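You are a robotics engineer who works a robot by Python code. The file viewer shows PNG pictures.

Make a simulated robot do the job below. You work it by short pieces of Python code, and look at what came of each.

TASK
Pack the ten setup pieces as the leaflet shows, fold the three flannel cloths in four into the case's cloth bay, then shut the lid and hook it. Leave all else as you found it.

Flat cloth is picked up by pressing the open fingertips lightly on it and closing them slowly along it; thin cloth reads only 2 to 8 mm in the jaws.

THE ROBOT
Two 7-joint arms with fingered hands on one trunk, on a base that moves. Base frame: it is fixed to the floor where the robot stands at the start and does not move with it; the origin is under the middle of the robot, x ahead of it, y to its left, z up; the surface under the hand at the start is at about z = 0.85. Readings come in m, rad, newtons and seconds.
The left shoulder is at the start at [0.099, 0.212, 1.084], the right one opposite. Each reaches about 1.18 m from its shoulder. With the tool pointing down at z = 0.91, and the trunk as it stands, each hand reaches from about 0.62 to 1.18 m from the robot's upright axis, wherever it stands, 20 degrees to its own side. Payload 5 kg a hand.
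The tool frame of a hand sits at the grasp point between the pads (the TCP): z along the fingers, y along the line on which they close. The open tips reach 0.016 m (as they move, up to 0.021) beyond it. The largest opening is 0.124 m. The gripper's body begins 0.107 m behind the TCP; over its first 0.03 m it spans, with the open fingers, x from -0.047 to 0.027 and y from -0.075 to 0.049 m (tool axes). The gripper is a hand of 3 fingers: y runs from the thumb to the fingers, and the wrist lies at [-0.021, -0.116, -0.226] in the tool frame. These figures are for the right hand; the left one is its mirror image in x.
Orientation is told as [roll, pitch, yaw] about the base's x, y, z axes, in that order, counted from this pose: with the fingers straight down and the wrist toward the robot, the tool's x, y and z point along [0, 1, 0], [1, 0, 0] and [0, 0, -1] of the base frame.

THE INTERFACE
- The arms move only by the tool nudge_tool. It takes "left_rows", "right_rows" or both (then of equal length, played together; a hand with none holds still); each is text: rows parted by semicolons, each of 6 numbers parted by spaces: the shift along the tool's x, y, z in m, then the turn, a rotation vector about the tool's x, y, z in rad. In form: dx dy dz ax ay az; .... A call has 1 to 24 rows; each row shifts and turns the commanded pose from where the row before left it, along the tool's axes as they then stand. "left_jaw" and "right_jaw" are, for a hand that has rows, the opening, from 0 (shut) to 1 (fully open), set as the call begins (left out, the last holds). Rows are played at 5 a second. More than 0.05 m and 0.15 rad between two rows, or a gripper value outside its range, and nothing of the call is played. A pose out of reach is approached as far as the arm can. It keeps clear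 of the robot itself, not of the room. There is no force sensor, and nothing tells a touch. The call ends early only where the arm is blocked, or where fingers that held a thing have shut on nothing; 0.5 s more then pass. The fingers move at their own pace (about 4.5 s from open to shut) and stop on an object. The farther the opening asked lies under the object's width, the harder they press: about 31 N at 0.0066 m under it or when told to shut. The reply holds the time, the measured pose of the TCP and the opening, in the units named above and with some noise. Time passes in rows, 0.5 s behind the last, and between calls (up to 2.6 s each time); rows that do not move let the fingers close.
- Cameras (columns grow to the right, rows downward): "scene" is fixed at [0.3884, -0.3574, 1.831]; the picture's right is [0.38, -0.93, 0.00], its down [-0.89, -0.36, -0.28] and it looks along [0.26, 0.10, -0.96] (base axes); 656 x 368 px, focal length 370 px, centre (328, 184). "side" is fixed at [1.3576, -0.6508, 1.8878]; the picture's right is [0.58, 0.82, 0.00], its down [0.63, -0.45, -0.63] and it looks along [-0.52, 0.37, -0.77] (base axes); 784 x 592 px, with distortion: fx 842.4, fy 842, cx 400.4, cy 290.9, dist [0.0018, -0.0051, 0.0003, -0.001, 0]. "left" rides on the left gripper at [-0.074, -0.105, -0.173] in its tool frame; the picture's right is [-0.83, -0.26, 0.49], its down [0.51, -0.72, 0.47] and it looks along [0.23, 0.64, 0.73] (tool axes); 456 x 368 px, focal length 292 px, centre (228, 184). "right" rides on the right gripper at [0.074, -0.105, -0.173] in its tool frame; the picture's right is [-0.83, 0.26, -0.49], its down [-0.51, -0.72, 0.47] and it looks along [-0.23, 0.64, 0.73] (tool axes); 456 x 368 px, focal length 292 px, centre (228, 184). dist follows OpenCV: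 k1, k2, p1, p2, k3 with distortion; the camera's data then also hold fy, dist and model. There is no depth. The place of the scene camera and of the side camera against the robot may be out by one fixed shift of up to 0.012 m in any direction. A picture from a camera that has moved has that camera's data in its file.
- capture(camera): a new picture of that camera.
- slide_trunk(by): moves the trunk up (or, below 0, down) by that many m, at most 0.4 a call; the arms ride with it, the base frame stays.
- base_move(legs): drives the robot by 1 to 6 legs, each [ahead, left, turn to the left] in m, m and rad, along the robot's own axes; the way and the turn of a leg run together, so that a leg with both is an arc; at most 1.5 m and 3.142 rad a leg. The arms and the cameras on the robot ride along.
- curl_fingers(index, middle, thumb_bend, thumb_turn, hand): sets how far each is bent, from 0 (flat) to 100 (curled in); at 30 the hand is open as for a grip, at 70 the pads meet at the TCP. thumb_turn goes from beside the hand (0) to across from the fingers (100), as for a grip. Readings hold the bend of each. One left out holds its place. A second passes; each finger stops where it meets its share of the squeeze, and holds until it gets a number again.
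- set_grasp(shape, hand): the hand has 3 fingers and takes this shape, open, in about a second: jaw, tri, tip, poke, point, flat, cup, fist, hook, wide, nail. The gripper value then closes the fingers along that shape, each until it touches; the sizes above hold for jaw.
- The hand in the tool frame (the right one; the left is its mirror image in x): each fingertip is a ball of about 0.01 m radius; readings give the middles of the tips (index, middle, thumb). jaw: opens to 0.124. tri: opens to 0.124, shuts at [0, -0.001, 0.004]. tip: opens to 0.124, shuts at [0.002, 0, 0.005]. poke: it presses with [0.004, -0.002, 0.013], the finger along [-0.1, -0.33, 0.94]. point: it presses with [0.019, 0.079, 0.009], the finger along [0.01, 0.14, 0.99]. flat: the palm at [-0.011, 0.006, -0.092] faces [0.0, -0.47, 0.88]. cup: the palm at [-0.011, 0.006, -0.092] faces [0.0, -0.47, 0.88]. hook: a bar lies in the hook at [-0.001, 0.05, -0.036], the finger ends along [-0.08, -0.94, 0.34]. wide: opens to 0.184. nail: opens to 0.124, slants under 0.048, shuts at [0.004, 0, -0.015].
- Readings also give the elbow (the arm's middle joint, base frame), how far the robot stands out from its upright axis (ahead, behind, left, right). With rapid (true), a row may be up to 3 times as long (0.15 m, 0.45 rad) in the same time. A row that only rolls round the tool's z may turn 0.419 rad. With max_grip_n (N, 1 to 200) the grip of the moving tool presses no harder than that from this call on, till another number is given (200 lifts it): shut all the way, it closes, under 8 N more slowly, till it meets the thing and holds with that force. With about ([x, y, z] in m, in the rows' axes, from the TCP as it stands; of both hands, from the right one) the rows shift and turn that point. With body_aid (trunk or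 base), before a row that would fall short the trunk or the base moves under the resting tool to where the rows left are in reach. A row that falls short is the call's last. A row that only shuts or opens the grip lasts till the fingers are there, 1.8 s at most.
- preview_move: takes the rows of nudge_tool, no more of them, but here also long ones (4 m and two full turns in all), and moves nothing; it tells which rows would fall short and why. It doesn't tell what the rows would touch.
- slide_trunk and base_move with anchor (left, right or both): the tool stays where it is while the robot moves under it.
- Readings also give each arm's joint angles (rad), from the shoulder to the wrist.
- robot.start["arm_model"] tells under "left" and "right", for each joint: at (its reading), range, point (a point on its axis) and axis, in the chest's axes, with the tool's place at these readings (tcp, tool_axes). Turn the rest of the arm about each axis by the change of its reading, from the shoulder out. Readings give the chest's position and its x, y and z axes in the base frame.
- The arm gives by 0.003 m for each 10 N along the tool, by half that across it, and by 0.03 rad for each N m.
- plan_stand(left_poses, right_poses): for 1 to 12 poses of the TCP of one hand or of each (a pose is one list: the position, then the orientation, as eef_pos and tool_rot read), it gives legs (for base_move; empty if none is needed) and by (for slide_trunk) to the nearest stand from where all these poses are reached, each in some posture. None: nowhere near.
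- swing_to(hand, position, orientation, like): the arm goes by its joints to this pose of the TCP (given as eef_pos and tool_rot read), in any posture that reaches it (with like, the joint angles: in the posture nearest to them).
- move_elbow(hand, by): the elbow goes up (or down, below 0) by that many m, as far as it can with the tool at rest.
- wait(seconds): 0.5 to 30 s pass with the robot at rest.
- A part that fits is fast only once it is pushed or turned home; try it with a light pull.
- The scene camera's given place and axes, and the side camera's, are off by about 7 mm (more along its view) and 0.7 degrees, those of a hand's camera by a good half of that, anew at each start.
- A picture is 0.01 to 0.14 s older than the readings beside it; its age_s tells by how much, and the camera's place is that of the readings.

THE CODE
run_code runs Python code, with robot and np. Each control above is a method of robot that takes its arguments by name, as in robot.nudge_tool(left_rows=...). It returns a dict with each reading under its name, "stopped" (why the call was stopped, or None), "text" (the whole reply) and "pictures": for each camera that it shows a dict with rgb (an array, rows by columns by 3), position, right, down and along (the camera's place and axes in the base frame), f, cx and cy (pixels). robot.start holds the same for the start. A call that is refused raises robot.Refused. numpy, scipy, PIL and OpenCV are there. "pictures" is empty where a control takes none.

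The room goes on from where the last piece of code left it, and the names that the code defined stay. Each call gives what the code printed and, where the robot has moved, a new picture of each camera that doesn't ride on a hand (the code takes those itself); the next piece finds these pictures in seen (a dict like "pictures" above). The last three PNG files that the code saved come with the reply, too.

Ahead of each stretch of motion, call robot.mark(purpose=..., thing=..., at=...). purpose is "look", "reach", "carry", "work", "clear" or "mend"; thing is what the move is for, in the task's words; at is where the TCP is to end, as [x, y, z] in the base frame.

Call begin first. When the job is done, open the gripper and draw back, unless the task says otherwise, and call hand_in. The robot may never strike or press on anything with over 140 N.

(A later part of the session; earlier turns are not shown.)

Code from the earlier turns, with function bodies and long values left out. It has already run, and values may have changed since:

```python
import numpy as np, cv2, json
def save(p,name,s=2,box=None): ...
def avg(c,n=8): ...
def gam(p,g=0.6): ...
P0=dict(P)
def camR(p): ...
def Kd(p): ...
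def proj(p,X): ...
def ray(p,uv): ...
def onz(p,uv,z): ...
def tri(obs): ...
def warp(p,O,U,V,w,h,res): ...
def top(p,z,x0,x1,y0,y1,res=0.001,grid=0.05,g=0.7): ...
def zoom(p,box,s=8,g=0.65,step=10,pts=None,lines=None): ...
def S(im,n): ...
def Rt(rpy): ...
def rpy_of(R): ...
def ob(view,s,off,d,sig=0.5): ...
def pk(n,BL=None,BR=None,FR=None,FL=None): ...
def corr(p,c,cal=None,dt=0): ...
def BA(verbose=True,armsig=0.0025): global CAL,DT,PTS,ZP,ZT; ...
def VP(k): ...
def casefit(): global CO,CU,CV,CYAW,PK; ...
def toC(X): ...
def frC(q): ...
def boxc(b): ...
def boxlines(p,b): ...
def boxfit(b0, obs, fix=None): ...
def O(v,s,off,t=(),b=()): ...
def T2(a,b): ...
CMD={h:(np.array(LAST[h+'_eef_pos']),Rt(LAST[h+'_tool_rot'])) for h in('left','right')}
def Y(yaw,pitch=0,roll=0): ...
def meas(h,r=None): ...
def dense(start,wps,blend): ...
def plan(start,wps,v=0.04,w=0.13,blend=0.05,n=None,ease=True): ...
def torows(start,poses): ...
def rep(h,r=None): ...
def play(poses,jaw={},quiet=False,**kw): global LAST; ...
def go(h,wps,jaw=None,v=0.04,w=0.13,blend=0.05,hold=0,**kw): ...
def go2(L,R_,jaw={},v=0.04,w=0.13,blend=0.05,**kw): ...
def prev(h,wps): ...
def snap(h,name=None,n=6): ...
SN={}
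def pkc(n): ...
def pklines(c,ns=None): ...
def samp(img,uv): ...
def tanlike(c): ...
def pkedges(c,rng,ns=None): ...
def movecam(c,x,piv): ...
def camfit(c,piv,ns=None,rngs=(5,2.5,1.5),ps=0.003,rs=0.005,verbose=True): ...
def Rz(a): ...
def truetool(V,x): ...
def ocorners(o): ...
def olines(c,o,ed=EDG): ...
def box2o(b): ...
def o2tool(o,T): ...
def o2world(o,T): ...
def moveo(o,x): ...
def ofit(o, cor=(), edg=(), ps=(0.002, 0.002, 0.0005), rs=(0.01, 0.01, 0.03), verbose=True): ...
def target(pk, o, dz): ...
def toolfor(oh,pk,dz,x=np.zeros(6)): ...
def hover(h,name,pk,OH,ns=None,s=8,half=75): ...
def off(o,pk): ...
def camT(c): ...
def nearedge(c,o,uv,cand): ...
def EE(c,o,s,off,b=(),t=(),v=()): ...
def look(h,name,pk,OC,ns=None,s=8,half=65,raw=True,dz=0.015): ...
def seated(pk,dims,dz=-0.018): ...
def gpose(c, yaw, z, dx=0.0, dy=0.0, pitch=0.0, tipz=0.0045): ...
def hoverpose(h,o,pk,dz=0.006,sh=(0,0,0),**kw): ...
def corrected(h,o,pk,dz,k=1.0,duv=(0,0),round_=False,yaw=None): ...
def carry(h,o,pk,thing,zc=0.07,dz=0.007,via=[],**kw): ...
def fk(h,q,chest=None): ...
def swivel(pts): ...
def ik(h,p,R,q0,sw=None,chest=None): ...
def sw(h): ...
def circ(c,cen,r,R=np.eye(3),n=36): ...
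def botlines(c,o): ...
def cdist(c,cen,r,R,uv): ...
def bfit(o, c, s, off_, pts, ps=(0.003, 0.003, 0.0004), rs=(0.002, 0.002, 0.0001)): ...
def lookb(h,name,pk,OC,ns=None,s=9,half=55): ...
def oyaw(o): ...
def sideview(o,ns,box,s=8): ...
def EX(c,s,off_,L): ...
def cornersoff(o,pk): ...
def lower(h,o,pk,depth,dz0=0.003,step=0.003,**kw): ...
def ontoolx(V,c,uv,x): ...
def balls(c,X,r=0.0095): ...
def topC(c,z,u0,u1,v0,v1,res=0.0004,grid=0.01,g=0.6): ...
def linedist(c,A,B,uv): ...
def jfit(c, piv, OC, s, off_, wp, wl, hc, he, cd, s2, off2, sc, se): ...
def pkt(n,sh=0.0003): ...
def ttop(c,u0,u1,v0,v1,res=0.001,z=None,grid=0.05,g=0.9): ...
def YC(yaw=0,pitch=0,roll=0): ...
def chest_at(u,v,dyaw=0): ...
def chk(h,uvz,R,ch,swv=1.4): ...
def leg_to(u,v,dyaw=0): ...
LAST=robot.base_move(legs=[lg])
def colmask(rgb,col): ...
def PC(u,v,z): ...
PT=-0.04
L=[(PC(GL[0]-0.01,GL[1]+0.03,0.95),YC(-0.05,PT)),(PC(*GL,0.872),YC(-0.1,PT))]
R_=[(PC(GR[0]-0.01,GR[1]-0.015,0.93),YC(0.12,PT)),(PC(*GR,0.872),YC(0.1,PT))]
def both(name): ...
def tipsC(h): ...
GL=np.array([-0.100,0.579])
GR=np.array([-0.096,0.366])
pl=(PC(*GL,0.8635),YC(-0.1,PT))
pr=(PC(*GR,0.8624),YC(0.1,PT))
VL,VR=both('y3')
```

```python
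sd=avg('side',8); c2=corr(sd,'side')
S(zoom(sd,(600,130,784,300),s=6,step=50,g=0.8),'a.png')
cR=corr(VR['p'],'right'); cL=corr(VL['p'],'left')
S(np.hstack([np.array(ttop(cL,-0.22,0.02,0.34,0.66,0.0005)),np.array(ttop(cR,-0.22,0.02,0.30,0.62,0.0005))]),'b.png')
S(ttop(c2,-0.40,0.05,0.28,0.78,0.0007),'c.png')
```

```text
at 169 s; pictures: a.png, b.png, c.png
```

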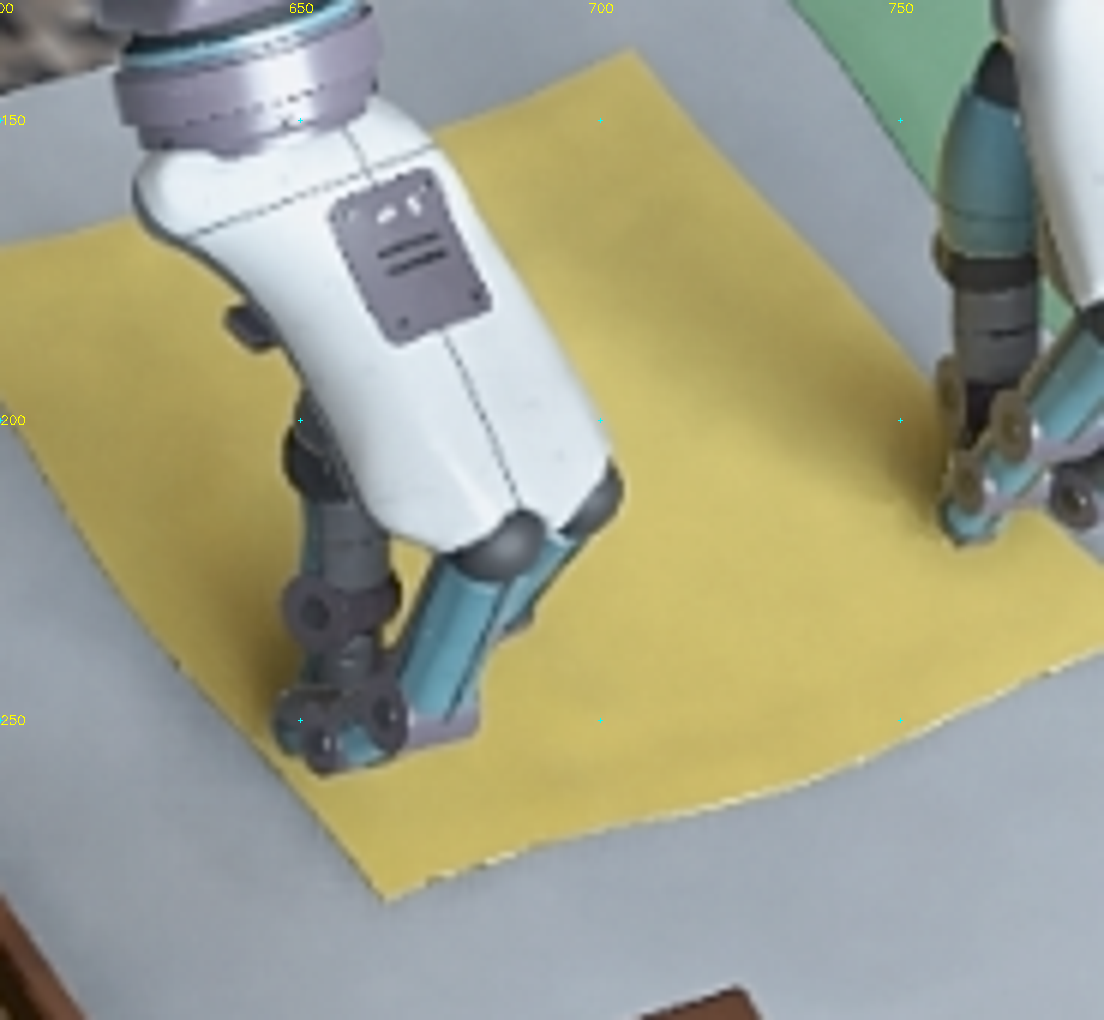

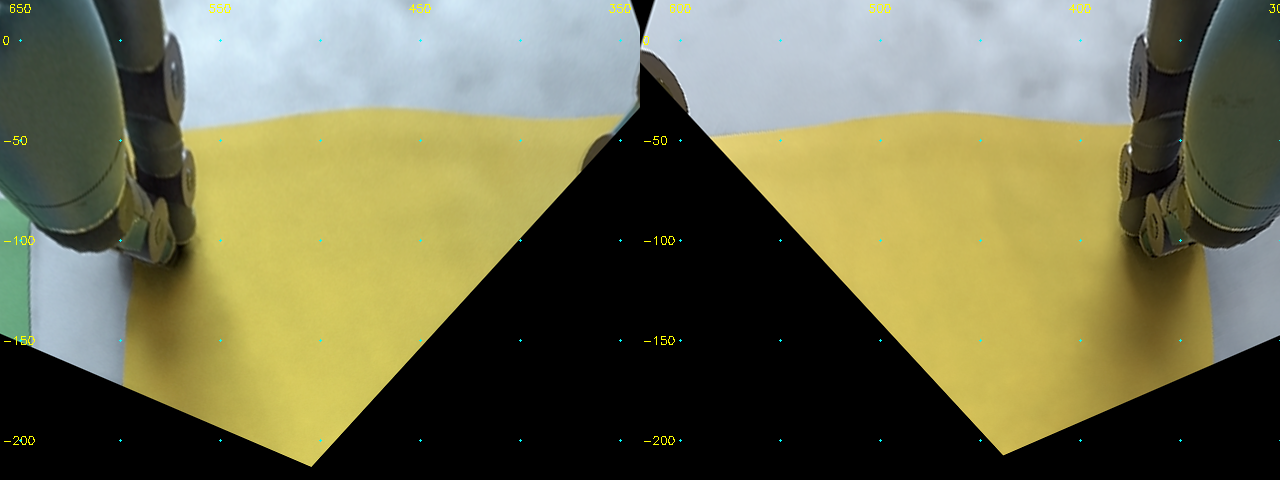

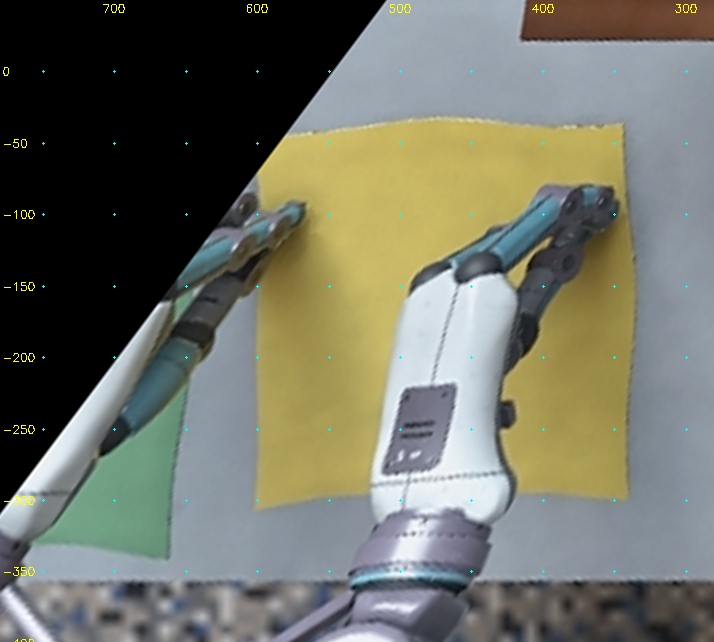

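```python
import cv2
from PIL import Image
def tipov(V,box,rs,s=10):
    c=corr(V['p'],V['cam']); im=np.array(zoom(V['p'],box,s=s,step=50,g=0.55)).copy()
    for t,r in zip(V['tips'],rs):
        X=V['tcp']+V['R']@t; d=X-c['position']; d/=np.linalg.norm(d)
        a=np.cross(d,[0,0,1.]); a/=np.linalg.norm(a); b=np.cross(d,a)
        for th in np.linspace(0,2*np.pi,40):
            q=np.ravel(proj(c,X+r*(np.cos(th)*a+np.sin(th)*b)))[:2]
            cv2.circle(im,(int((q[0]-box[0]+0.5)*s),int((q[1]-box[1]+0.5)*s)),1,(255,0,0),-1)
    return im
S(np.hstack([tipov(SN['y0L'],(180,185,265,310),(0.009,0.009,0.011),7),tipov(SN['y1R'],(191,185,276,310),(0.009,0.009,0.011),7)]),'a.png')
S(np.hstack([np.array(zoom(SN['y2L']['p'],(386,0,456,90),s=8,step=50)),np.array(zoom(SN['y2R']['p'],(0,0,70,90),s=8,step=50))]),'b.png')
S(zoom(P0['side'],(0,0,784,300),s=1,step=100),'c.png')
```

```text
at 169 s; pictures: a.png, b.png, c.png
```

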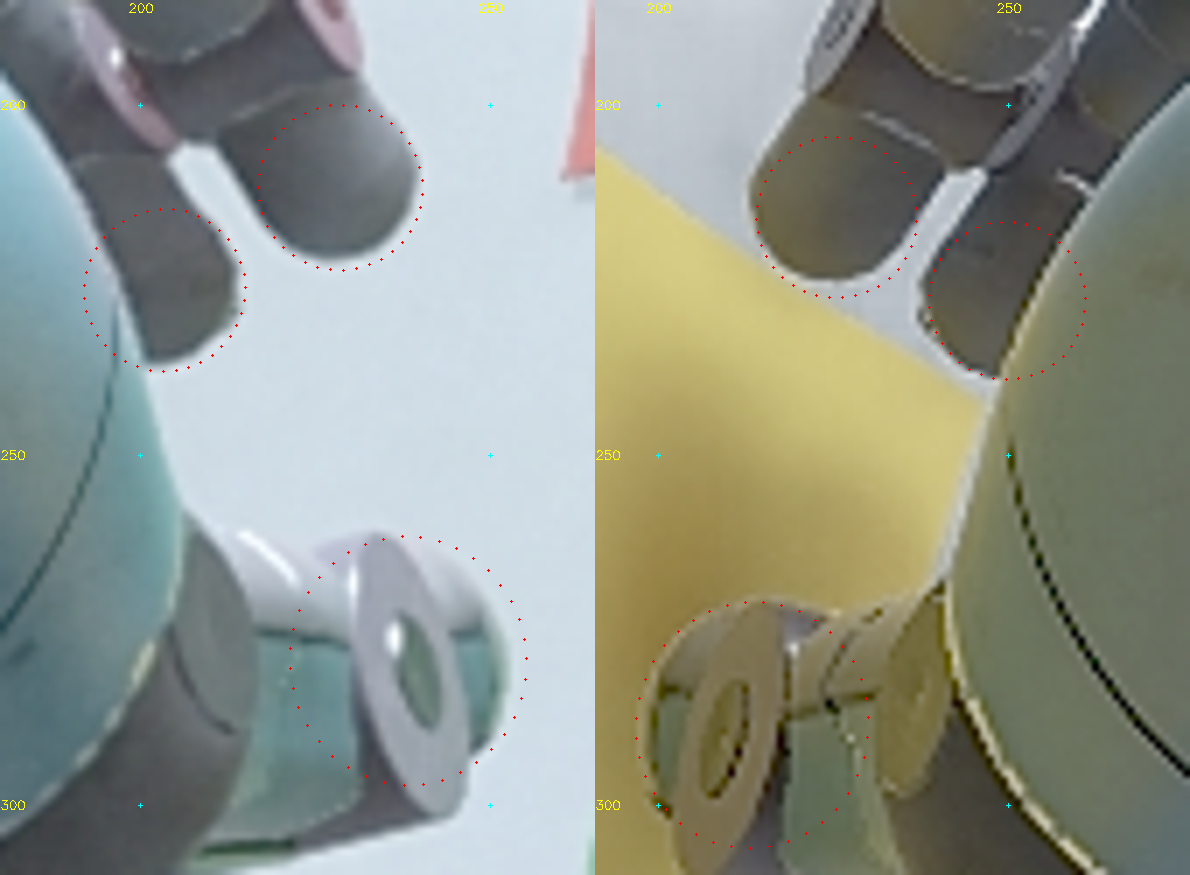

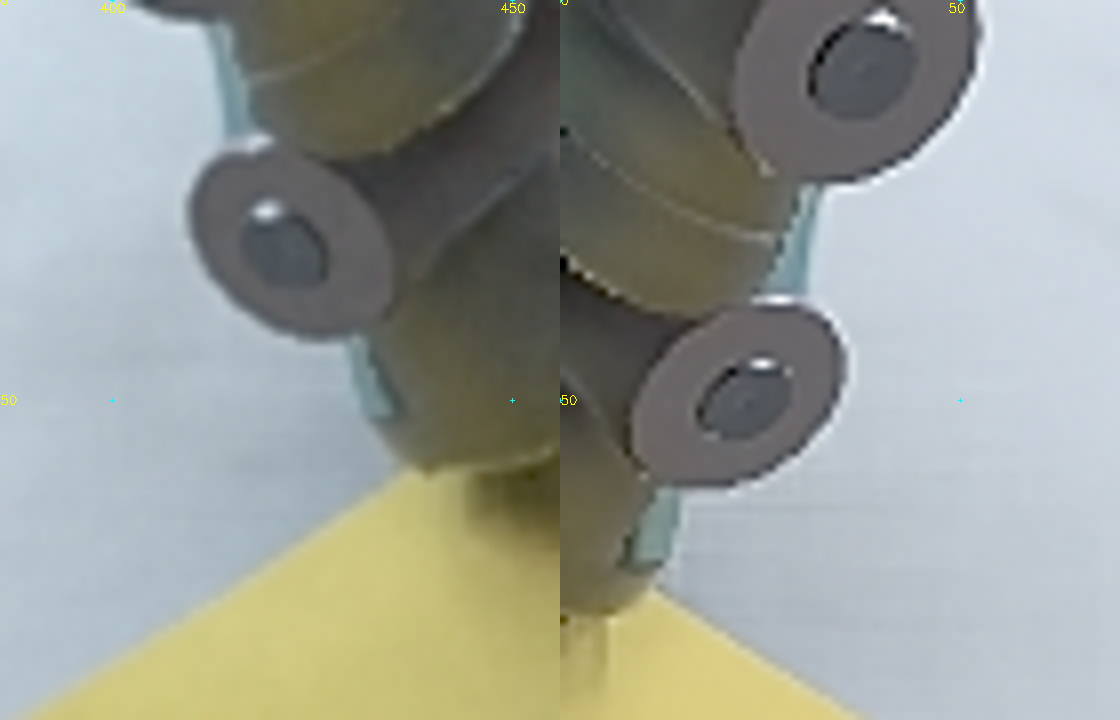

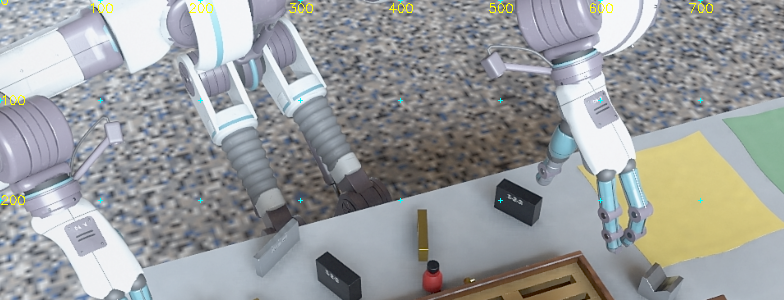

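```python
PT=0.0
GL=np.array([-0.0445-0.005-0.030,0.580]); GR=np.array([-0.038-0.005-0.030,0.366])
robot.mark(purpose='mend',thing='yellow flannel cloth: grip the far corners anew',at=[float(x) for x in PC(*GR,0.863)])
ul=toC(CMD['left'][0]); ur=toC(CMD['right'][0])
go2([(PC(ul[0],ul[1],0.872),YC(-0.1,-0.03))],[(PC(ur[0],ur[1],0.871),YC(0.1,-0.03))],v=0.02,quiet=True)
n=7
play({'left':plan(CMD['left'],[(PC(*GL,0.871),YC(-0.1,PT))],n=n),'right':plan(CMD['right'],[(PC(*GR,0.870),YC(0.1,PT))],n=n)},{'left':0.040,'right':0.040})
VL,VR=both('y4')
for h in('left','right'): print(h,tipsC(h).round(4).tolist(),sw(h),LAST[h+'_bend'])
cR=corr(VR['p'],'right'); cL=corr(VL['p'],'left')
S(np.hstack([np.array(ttop(cL,-0.22,0.02,0.34,0.66,0.0005)),np.array(ttop(cR,-0.22,0.02,0.30,0.62,0.0005))]),'b.png')
```

```text
left pos [0.9117 0.4339 0.871 ] rpy [-0.005, -0.002, -0.347] err mm [ 0.  -2.3  0. ] rot err [-0.005 -0.     0.002] gap 0.0372 tips [[-0.0079, 0.0289, 0.0051], [0.0156, 0.0293, 0.0048], [0.0007, -0.0304, 0.0039]] q [1.684, 0.75, -1.171, 1.571, 0.869, -1.161, 0.709] elb [0.5401, 0.844, 1.0609]
right pos [0.8646 0.2259 0.869 ] rpy [0.005, -0.002, -0.152] err mm [-0.6 -1.4 -1. ] rot err [ 0.005 -0.003 -0.003] gap 0.0402 tips [[0.009, 0.0295, 0.0051], [-0.0161, 0.0299, 0.0052], [-0.0006, -0.0317, 0.0027]] q [2.168, 0.438, -1.899, 1.485, 1.033, -0.955, 1.22] elb [0.4192, -0.0512, 1.218]
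left [[-0.0509, 0.567, 0.866], [-0.0482, 0.5904, 0.8662], [-0.1091, 0.5814, 0.867]] 1.2878184811655378 [57.0, 57.0, 58.0, 100.0]
right [[-0.0447, 0.3764, 0.864], [-0.0419, 0.3515, 0.8638], [-0.1047, 0.3609, 0.8662]] -1.8407608767841386 [57.0, 57.0, 57.0, 100.0]
at 172 s; pictures: scene, side, h.png, b.png
```

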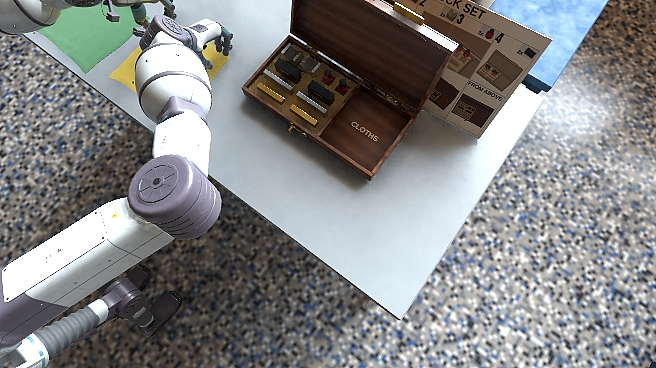

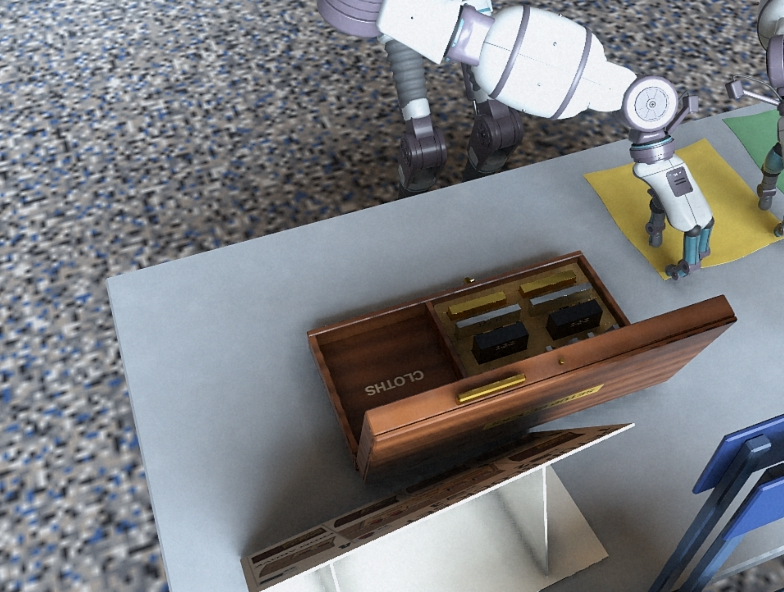

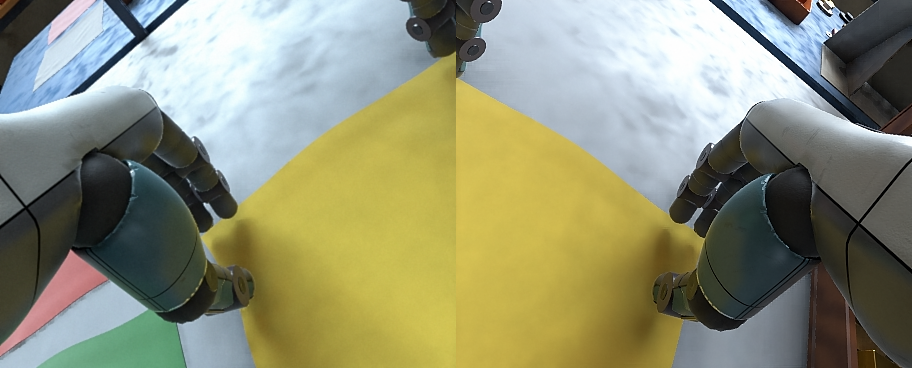

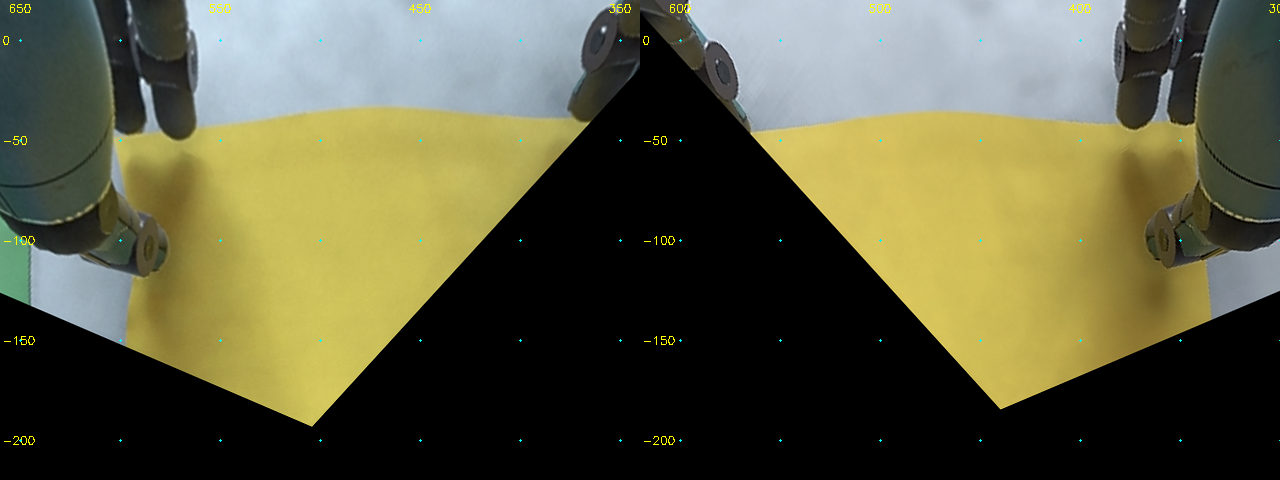

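```python
GL=GL+[-0.002,0]; GR=GR+[-0.0025,0]
pl=(PC(*GL,0.8622),YC(-0.1,0.003)); pr=(PC(*GR,0.8609),YC(0.1,0.003))
go2([pl],[pr],v=0.005)
for h in('left','right'): print(h,tipsC(h).round(4).tolist(),sw(h),LAST[h+'_bend'])
VL,VR=both('y5')
```

```text
left pos [0.9095 0.4354 0.8649] rpy [0.002, 0.002, -0.345] err mm [-0.2 -1.3  2.7] rot err [ 0.002 -0.002  0.004] gap 0.0387 tips [[-0.0092, 0.0282, 0.0052], [0.0156, 0.0293, 0.0048], [-0.0005, -0.0303, 0.0043]] q [1.676, 0.75, -1.173, 1.571, 0.86, -1.161, 0.71] elb [0.538, 0.844, 1.0579]
right pos [0.862  0.2267 0.8626] rpy [0.002, 0.005, -0.152] err mm [-0.7 -1.2  1.7] rot err [ 0.002  0.002 -0.003] gap 0.0405 tips [[0.009, 0.0295, 0.0051], [-0.0163, 0.0294, 0.0053], [-0.0006, -0.0317, 0.0027]] q [2.159, 0.435, -1.899, 1.482, 1.03, -0.958, 1.218] elb [0.4199, -0.0502, 1.214]
left [[-0.0542, 0.5668, 0.8596], [-0.0508, 0.5914, 0.8601], [-0.1116, 0.5811, 0.8607]] 1.289626892886016 [58.0, 57.0, 58.0, 100.0]
right [[-0.0475, 0.3765, 0.8574], [-0.0451, 0.3513, 0.8571], [-0.1074, 0.361, 0.8601]] -1.8391006840772788 [57.0, 57.0, 57.0, 100.0]
at 173 s; pictures: scene, side, h.png
```

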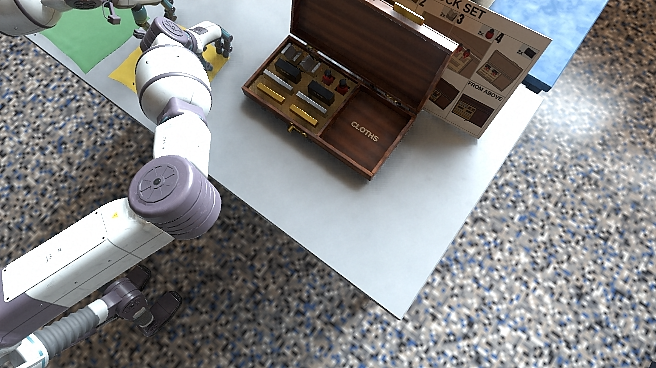

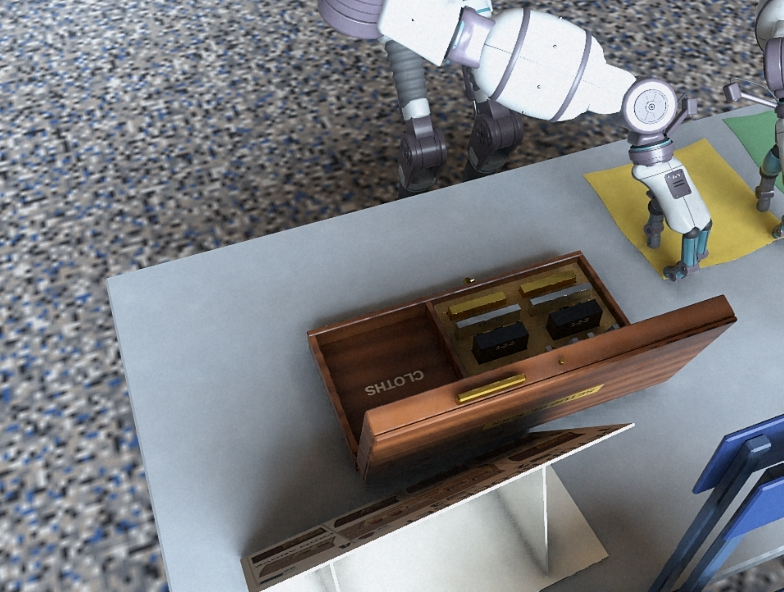

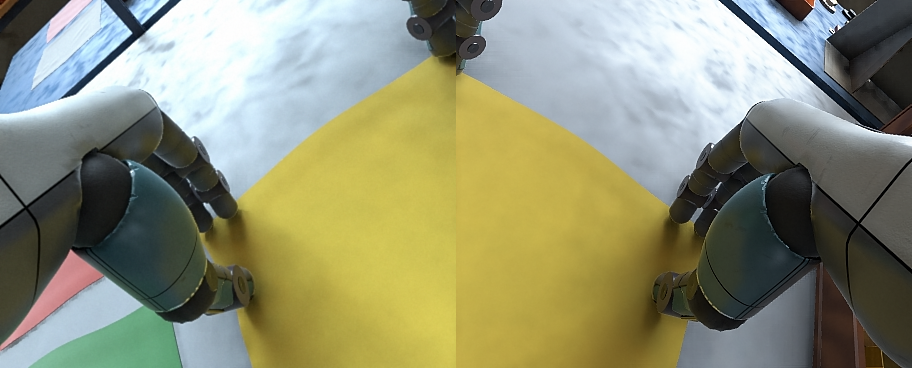

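```python
S(np.hstack([np.array(zoom(SN[k]['p'],(185,185,265,265),s=7,step=50,g=0.9)) for k in('y2L','y5L')]),'a.png')
S(np.hstack([np.array(zoom(SN[k]['p'],(191,185,271,265),s=7,step=50,g=0.9)) for k in('y2R','y5R')]),'b.png')
S(np.hstack([np.array(zoom(SN['y5L']['p'],(396,20,456,90),s=9,step=50,g=0.9)),np.array(zoom(SN['y5R']['p'],(0,30,60,100),s=9,step=50,g=0.9))]),'c.png')
```

```text
at 173 s; pictures: a.png, b.png, c.png
```

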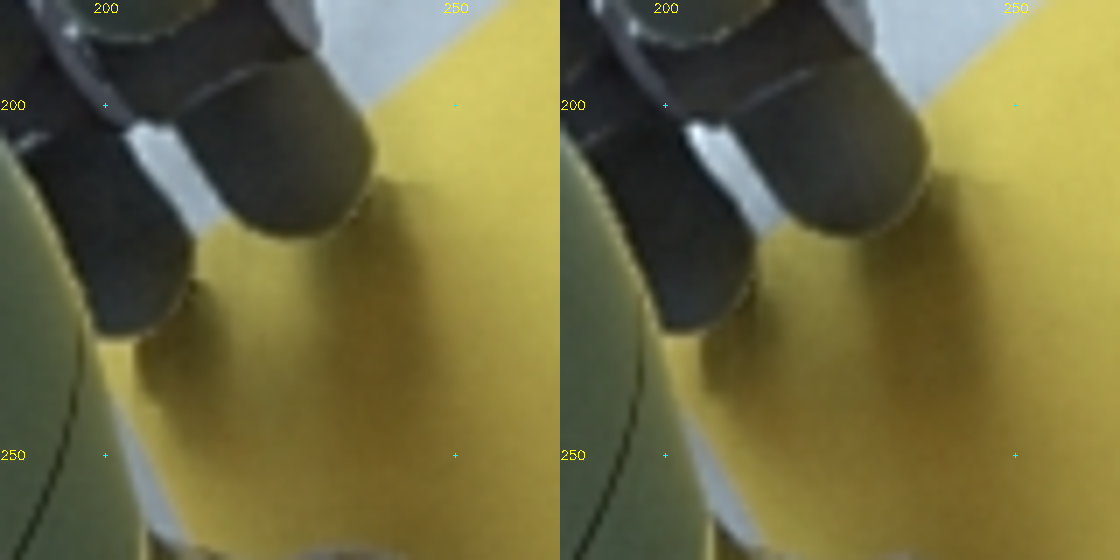

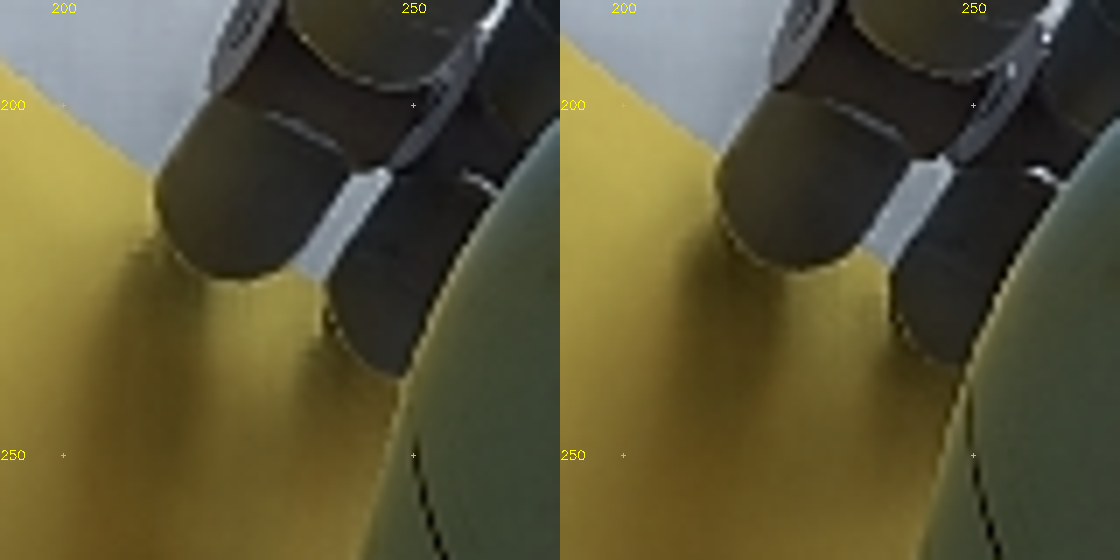

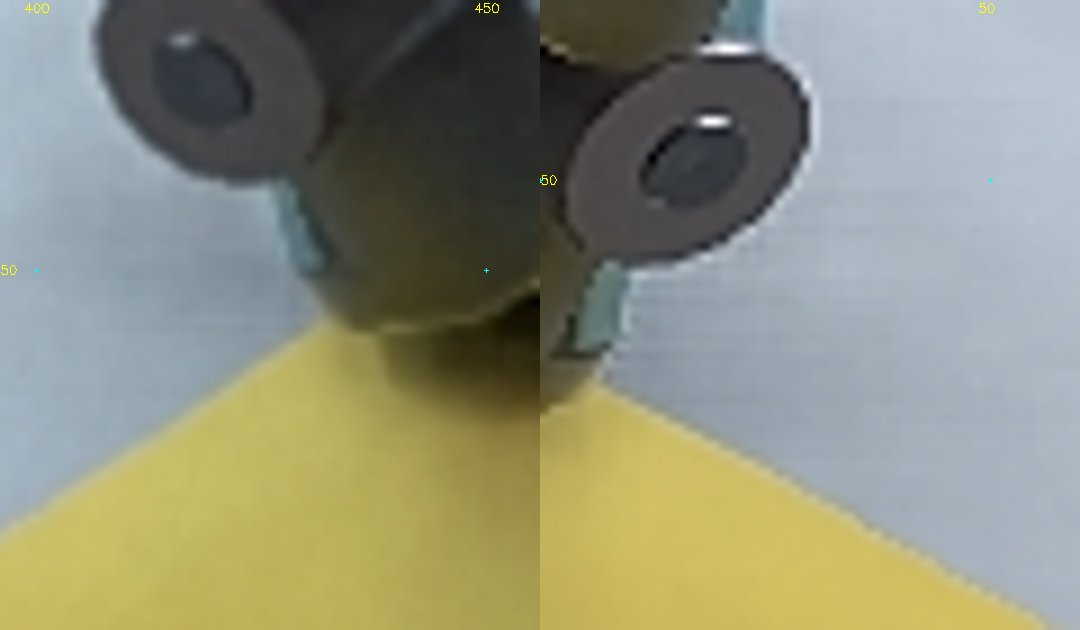

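```python
robot.mark(purpose='work',thing='yellow flannel cloth: pinch the far corners',at=[float(x) for x in pr[0]])
play({'left':[pl]*2,'right':[pr]*2},{'left':0.030,'right':0.030})
for h in('left','right'): print(h,tipsC(h).round(4).tolist(),sw(h),LAST[h+'_bend'])
VL,VR=both('y6')
def pair(k,u0=-0.15,u1=0.0,vl=(0.47,0.63),vr=(0.32,0.48),res=0.0003):
    return np.hstack([np.array(ttop(corr(SN[k+'L']['p'],'left'),u0,u1,*vl,res,grid=0.01)),np.array(ttop(corr(SN[k+'R']['p'],'right'),u0,u1,*vr,res,grid=0.01))])
S(np.vstack([pair('y5'),pair('y6')]),'b.png')
```

```text
left pos [0.9101 0.4344 0.8643] rpy [0.002, 0.003, -0.345] err mm [ 0.4 -2.3  2.1] rot err [ 0.002 -0.001  0.004] gap 0.0159 tips [[-0.0083, 0.0172, 0.0031], [0.0155, 0.0161, 0.0039], [0.0004, -0.016, 0.0033]] q [1.677, 0.747, -1.175, 1.567, 0.86, -1.159, 0.709] elb [0.539, 0.8428, 1.0581]
right pos [0.8613 0.2271 0.8623] rpy [0.002, 0.003, -0.152] err mm [-1.4 -0.8  1.4] rot err [ 0.002 -0.    -0.003] gap 0.0162 tips [[0.0075, 0.016, 0.0043], [-0.0156, 0.0171, 0.0037], [-0.0004, -0.0159, 0.0043]] q [2.159, 0.436, -1.899, 1.485, 1.028, -0.958, 1.222] elb [0.4199, -0.0502, 1.214]
left [[-0.0642, 0.5679, 0.8611], [-0.0631, 0.5917, 0.8604], [-0.0965, 0.5798, 0.861]] 1.2900084907044689 [66.0, 66.0, 65.0, 100.0]
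right [[-0.0615, 0.3739, 0.858], [-0.0582, 0.351, 0.8585], [-0.0925, 0.363, 0.858]] -1.838879420877468 [67.0, 66.0, 65.0, 100.0]
at 175 s; pictures: scene, side, h.png, b.png
```

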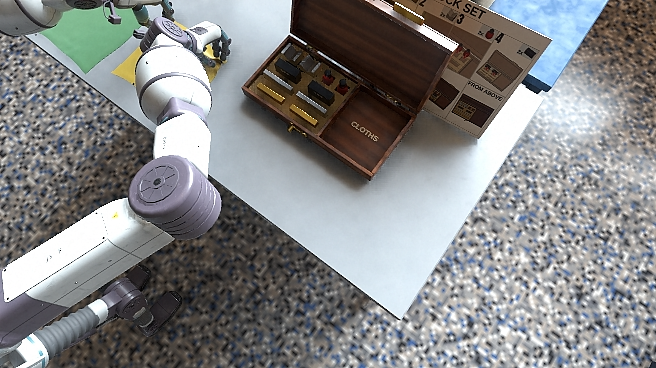

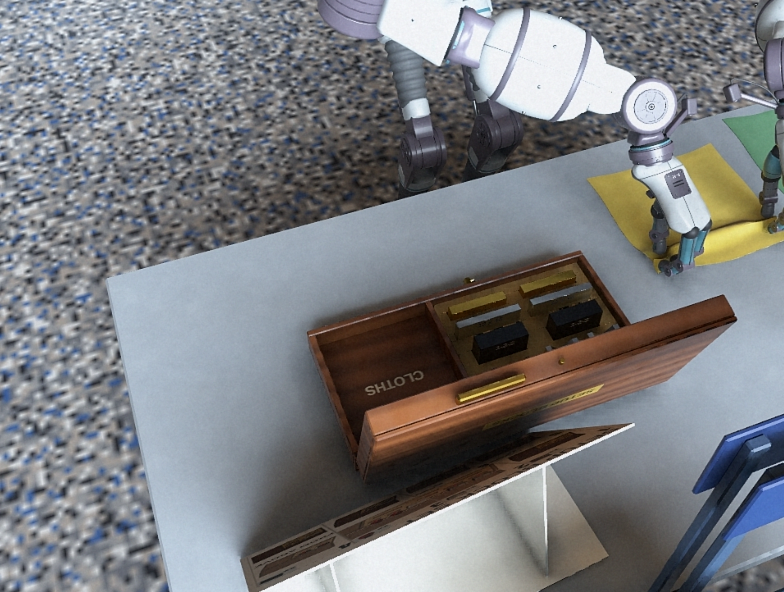

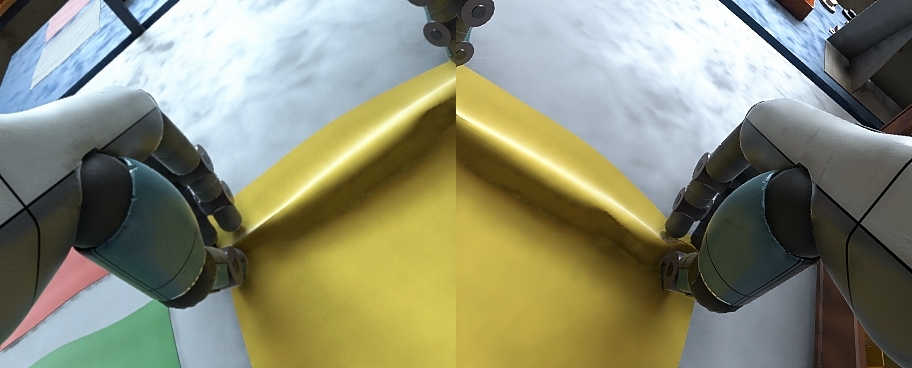

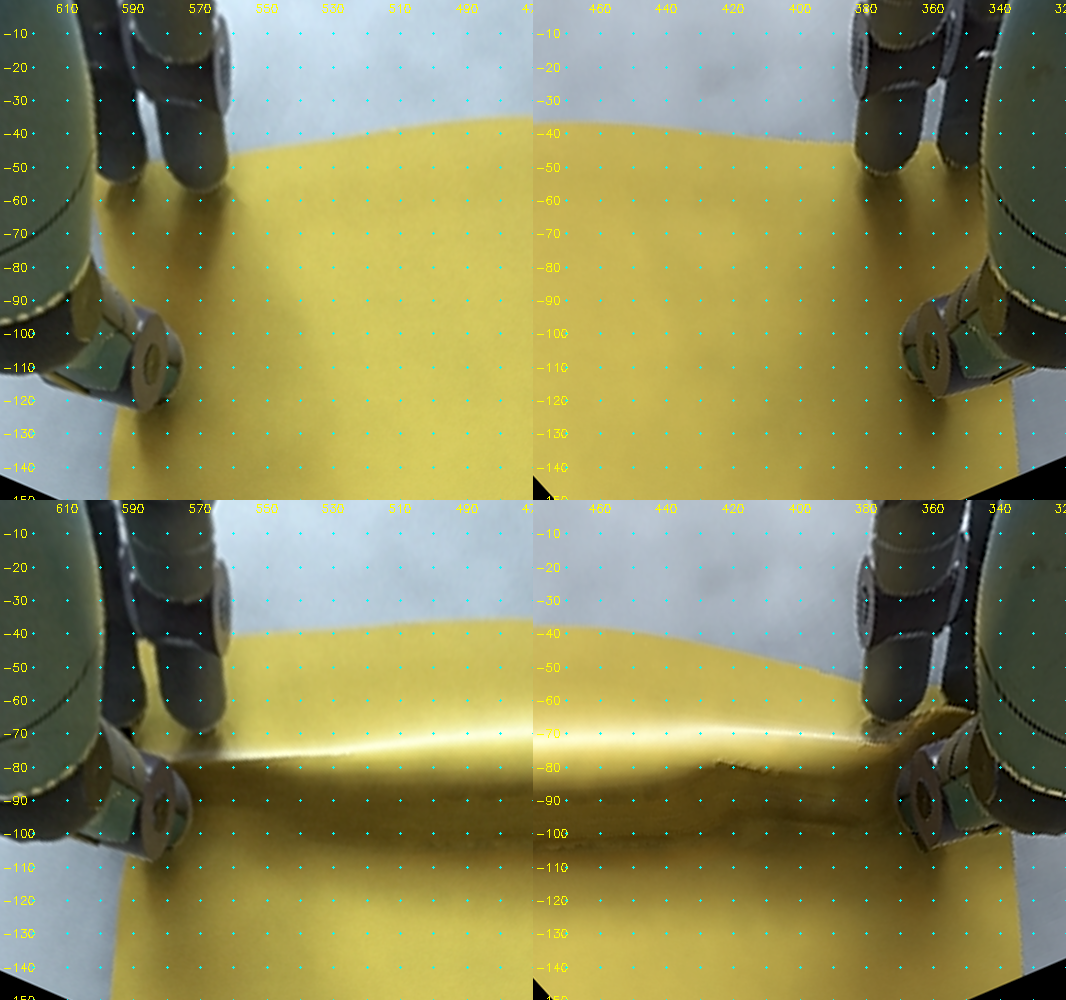

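```python
GL=np.array([-0.0705,0.580])
robot.mark(purpose='mend',thing='yellow flannel cloth: left fingers back to the edge',at=[float(x) for x in PC(*GL,0.8622)])
a=(PC(*GL,0.8632),YC(-0.1,0.0)); pl=(PC(*GL,0.8622),YC(-0.1,0.038))
play({'left':plan(CMD['left'],[a],n=3)+[pl]},{'left':0.033})
print(tipsC('left').round(4).tolist())
VL,VR=both('y7')
S(np.vstack([pair('y6'),pair('y7')]),'b.png')
```

```text
left pos [0.9209 0.4323 0.8648] rpy [-0.005, 0.03, -0.346] err mm [ 0.5 -1.7  2.6] rot err [-0.007 -0.006  0.004] gap 0.0342 tips [[-0.0085, 0.0266, 0.0043], [0.0157, 0.026, 0.0039], [0.0006, -0.029, 0.0039]] q [1.702, 0.724, -1.187, 1.51, 0.904, -1.161, 0.677] elb [0.5462, 0.8319, 1.064]
[[-0.0441, 0.5674, 0.8597], [-0.0423, 0.5916, 0.86], [-0.0985, 0.5818, 0.8618]]
at 176 s; pictures: scene, side, h.png, b.png
```

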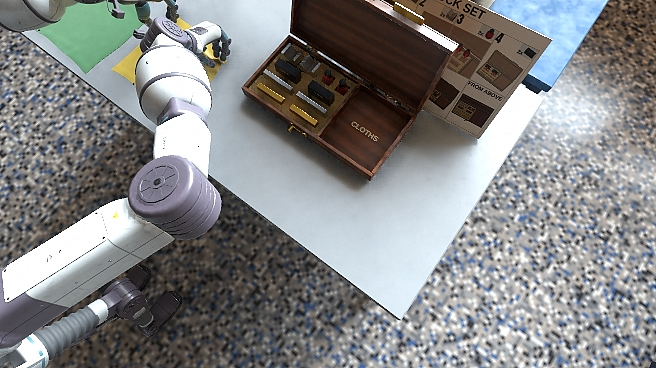

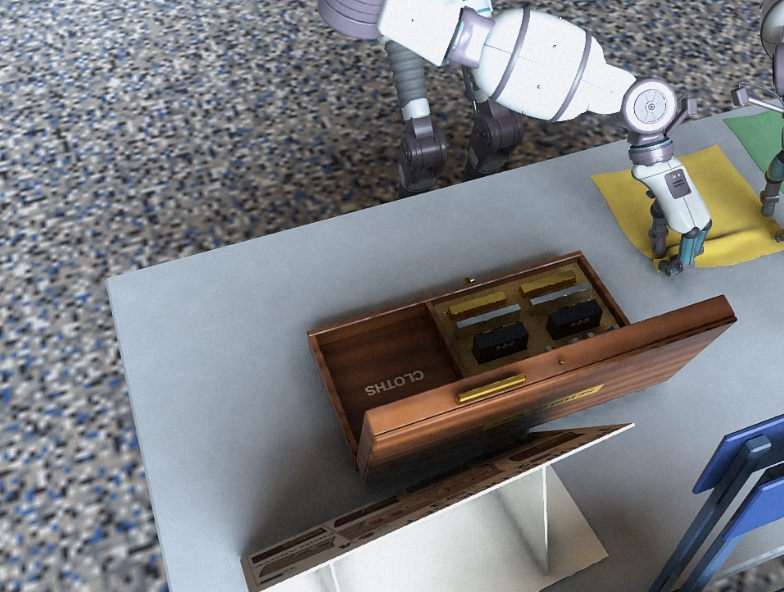

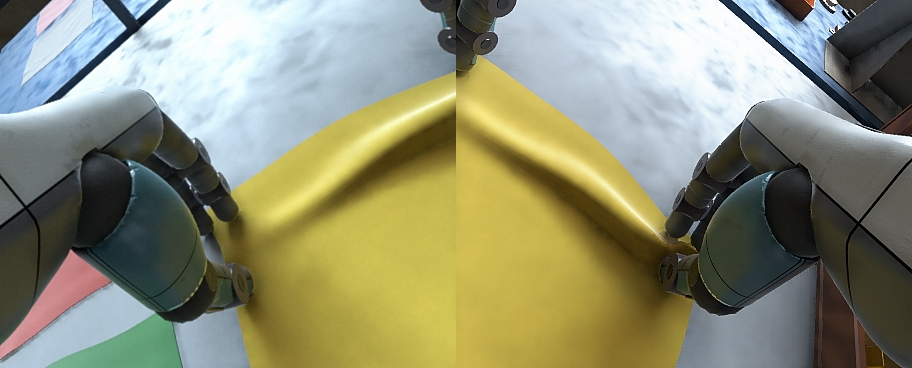

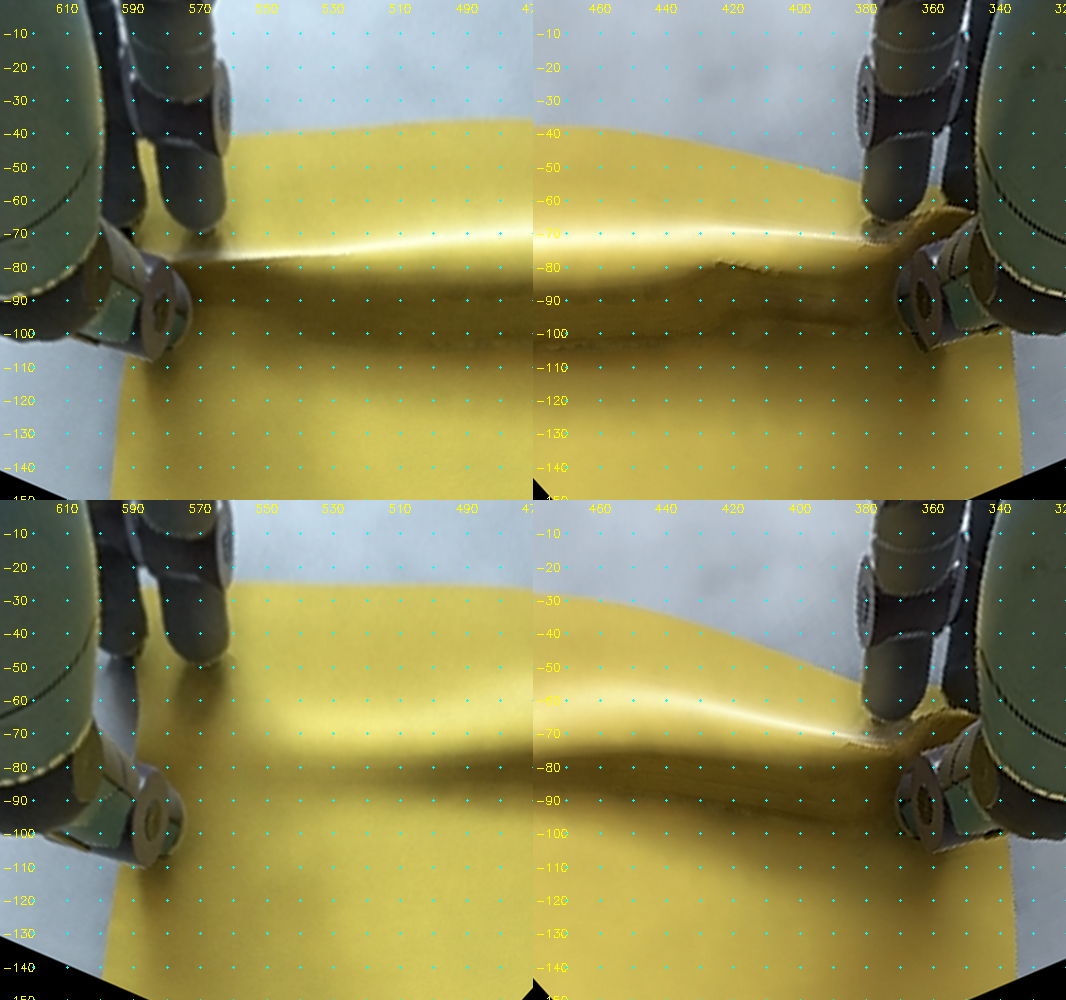

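```python
sd=avg('side',6); c2=corr(sd,'side')
S(ttop(c2,-0.36,0.02,0.30,0.66,0.0005,grid=0.02),'c.png')
```

```text
at 176 s; pictures: c.png
```

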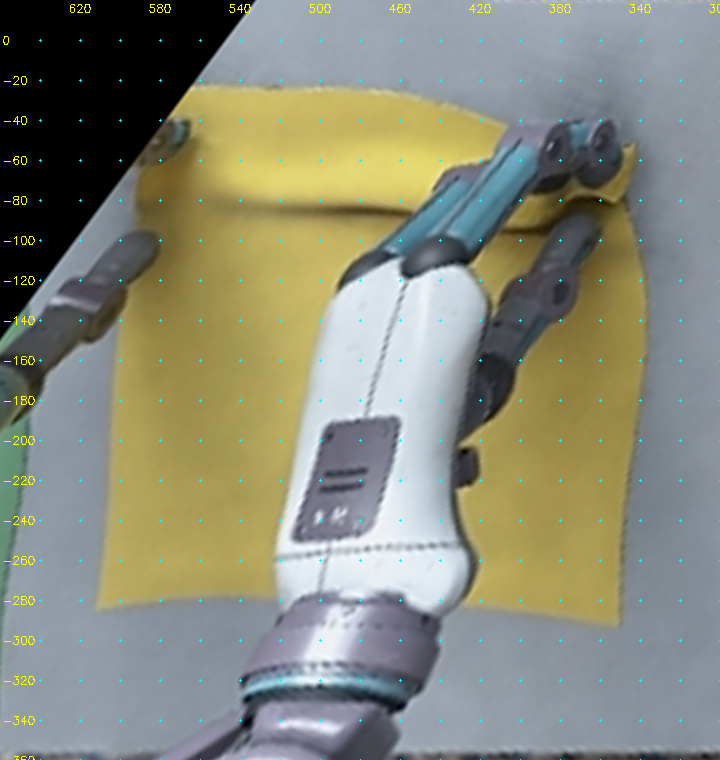

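```python
GL=np.array([-0.154,0.574]); GR=np.array([-0.161,0.364])
robot.mark(purpose='mend',thing='yellow flannel cloth: smooth it and go to its midline',at=[float(x) for x in PC(*GR,0.869)])
play({'right':plan(CMD['right'],[(PC(-0.063,0.366,0.8615),YC(0.1,0.01))],n=3)},{'right':0.040},quiet=True)
YL,YR=-0.08,0.01
ul=toC(CMD['left'][0]); ur=toC(CMD['right'][0])
L=[(PC(ul[0],ul[1],0.880),YC(-0.1,0.035)),(PC(GL[0]+0.01,GL[1],0.882),YC(YL,0.035)),(PC(*GL,0.871),YC(YL,0.035))]
R_=[(PC(ur[0],ur[1],0.880),YC(0.1,0.015)),(PC(GR[0]+0.01,GR[1],0.882),YC(YR,0.015)),(PC(*GR,0.870),YC(YR,0.015))]
go2(L,R_,v=0.016,blend=0.01)
VL,VR=both('y8')
for h in('left','right'): print(h,tipsC(h).round(4).tolist(),sw(h),LAST[h+'_bend'])
sd=avg('side',6); c2=corr(sd,'side')
S(ttop(c2,-0.36,0.02,0.30,0.66,0.0005,grid=0.02),'c.png')
S(pair('y8',-0.25,0.0,(0.42,0.64),(0.30,0.52),0.0004),'b.png')
```

```text
STOPPED stopped in row 3 (right hand): the held thing left the tool; the commanded pose is now the measured one
left pos [0.9082 0.4335 0.8801] rpy [0.0, 0.033, -0.345] err mm [ 70.2 -15.3   9.1] rot err [-0.001 -0.002 -0.016] gap 0.033 tips [[-0.0093, 0.0256, 0.0053], [0.0157, 0.026, 0.0039], [-0.0004, -0.0274, 0.0034]] q [1.709, 0.74, -1.178, 1.557, 0.904, -1.199, 0.693] elb [0.544, 0.8389, 1.0681]
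right pos [0.8587 0.2273 0.8797] rpy [0.006, 0.013, -0.161] err mm [ 79.3 -19.7   9.7] rot err [ 0.005 -0.003  0.078] gap 0.0366 tips [[0.0085, 0.0285, 0.0044], [-0.0165, 0.0295, 0.005], [-0.0003, -0.03, 0.0041]] q [2.18, 0.442, -1.89, 1.496, 1.058, -0.979, 1.213] elb [0.4179, -0.052, 1.223]
left [[-0.0578, 0.5648, 0.874], [-0.055, 0.5896, 0.8753], [-0.1096, 0.5787, 0.8776]] 1.2888893352711566 [59.0, 59.0, 60.0, 100.0]
right [[-0.0517, 0.3755, 0.875], [-0.0485, 0.3506, 0.8742], [-0.1092, 0.3615, 0.876]] -1.8356776465148703 [57.0, 57.0, 58.0, 100.0]
at 179 s; pictures: scene, side, h.png, c.png, b.png
```

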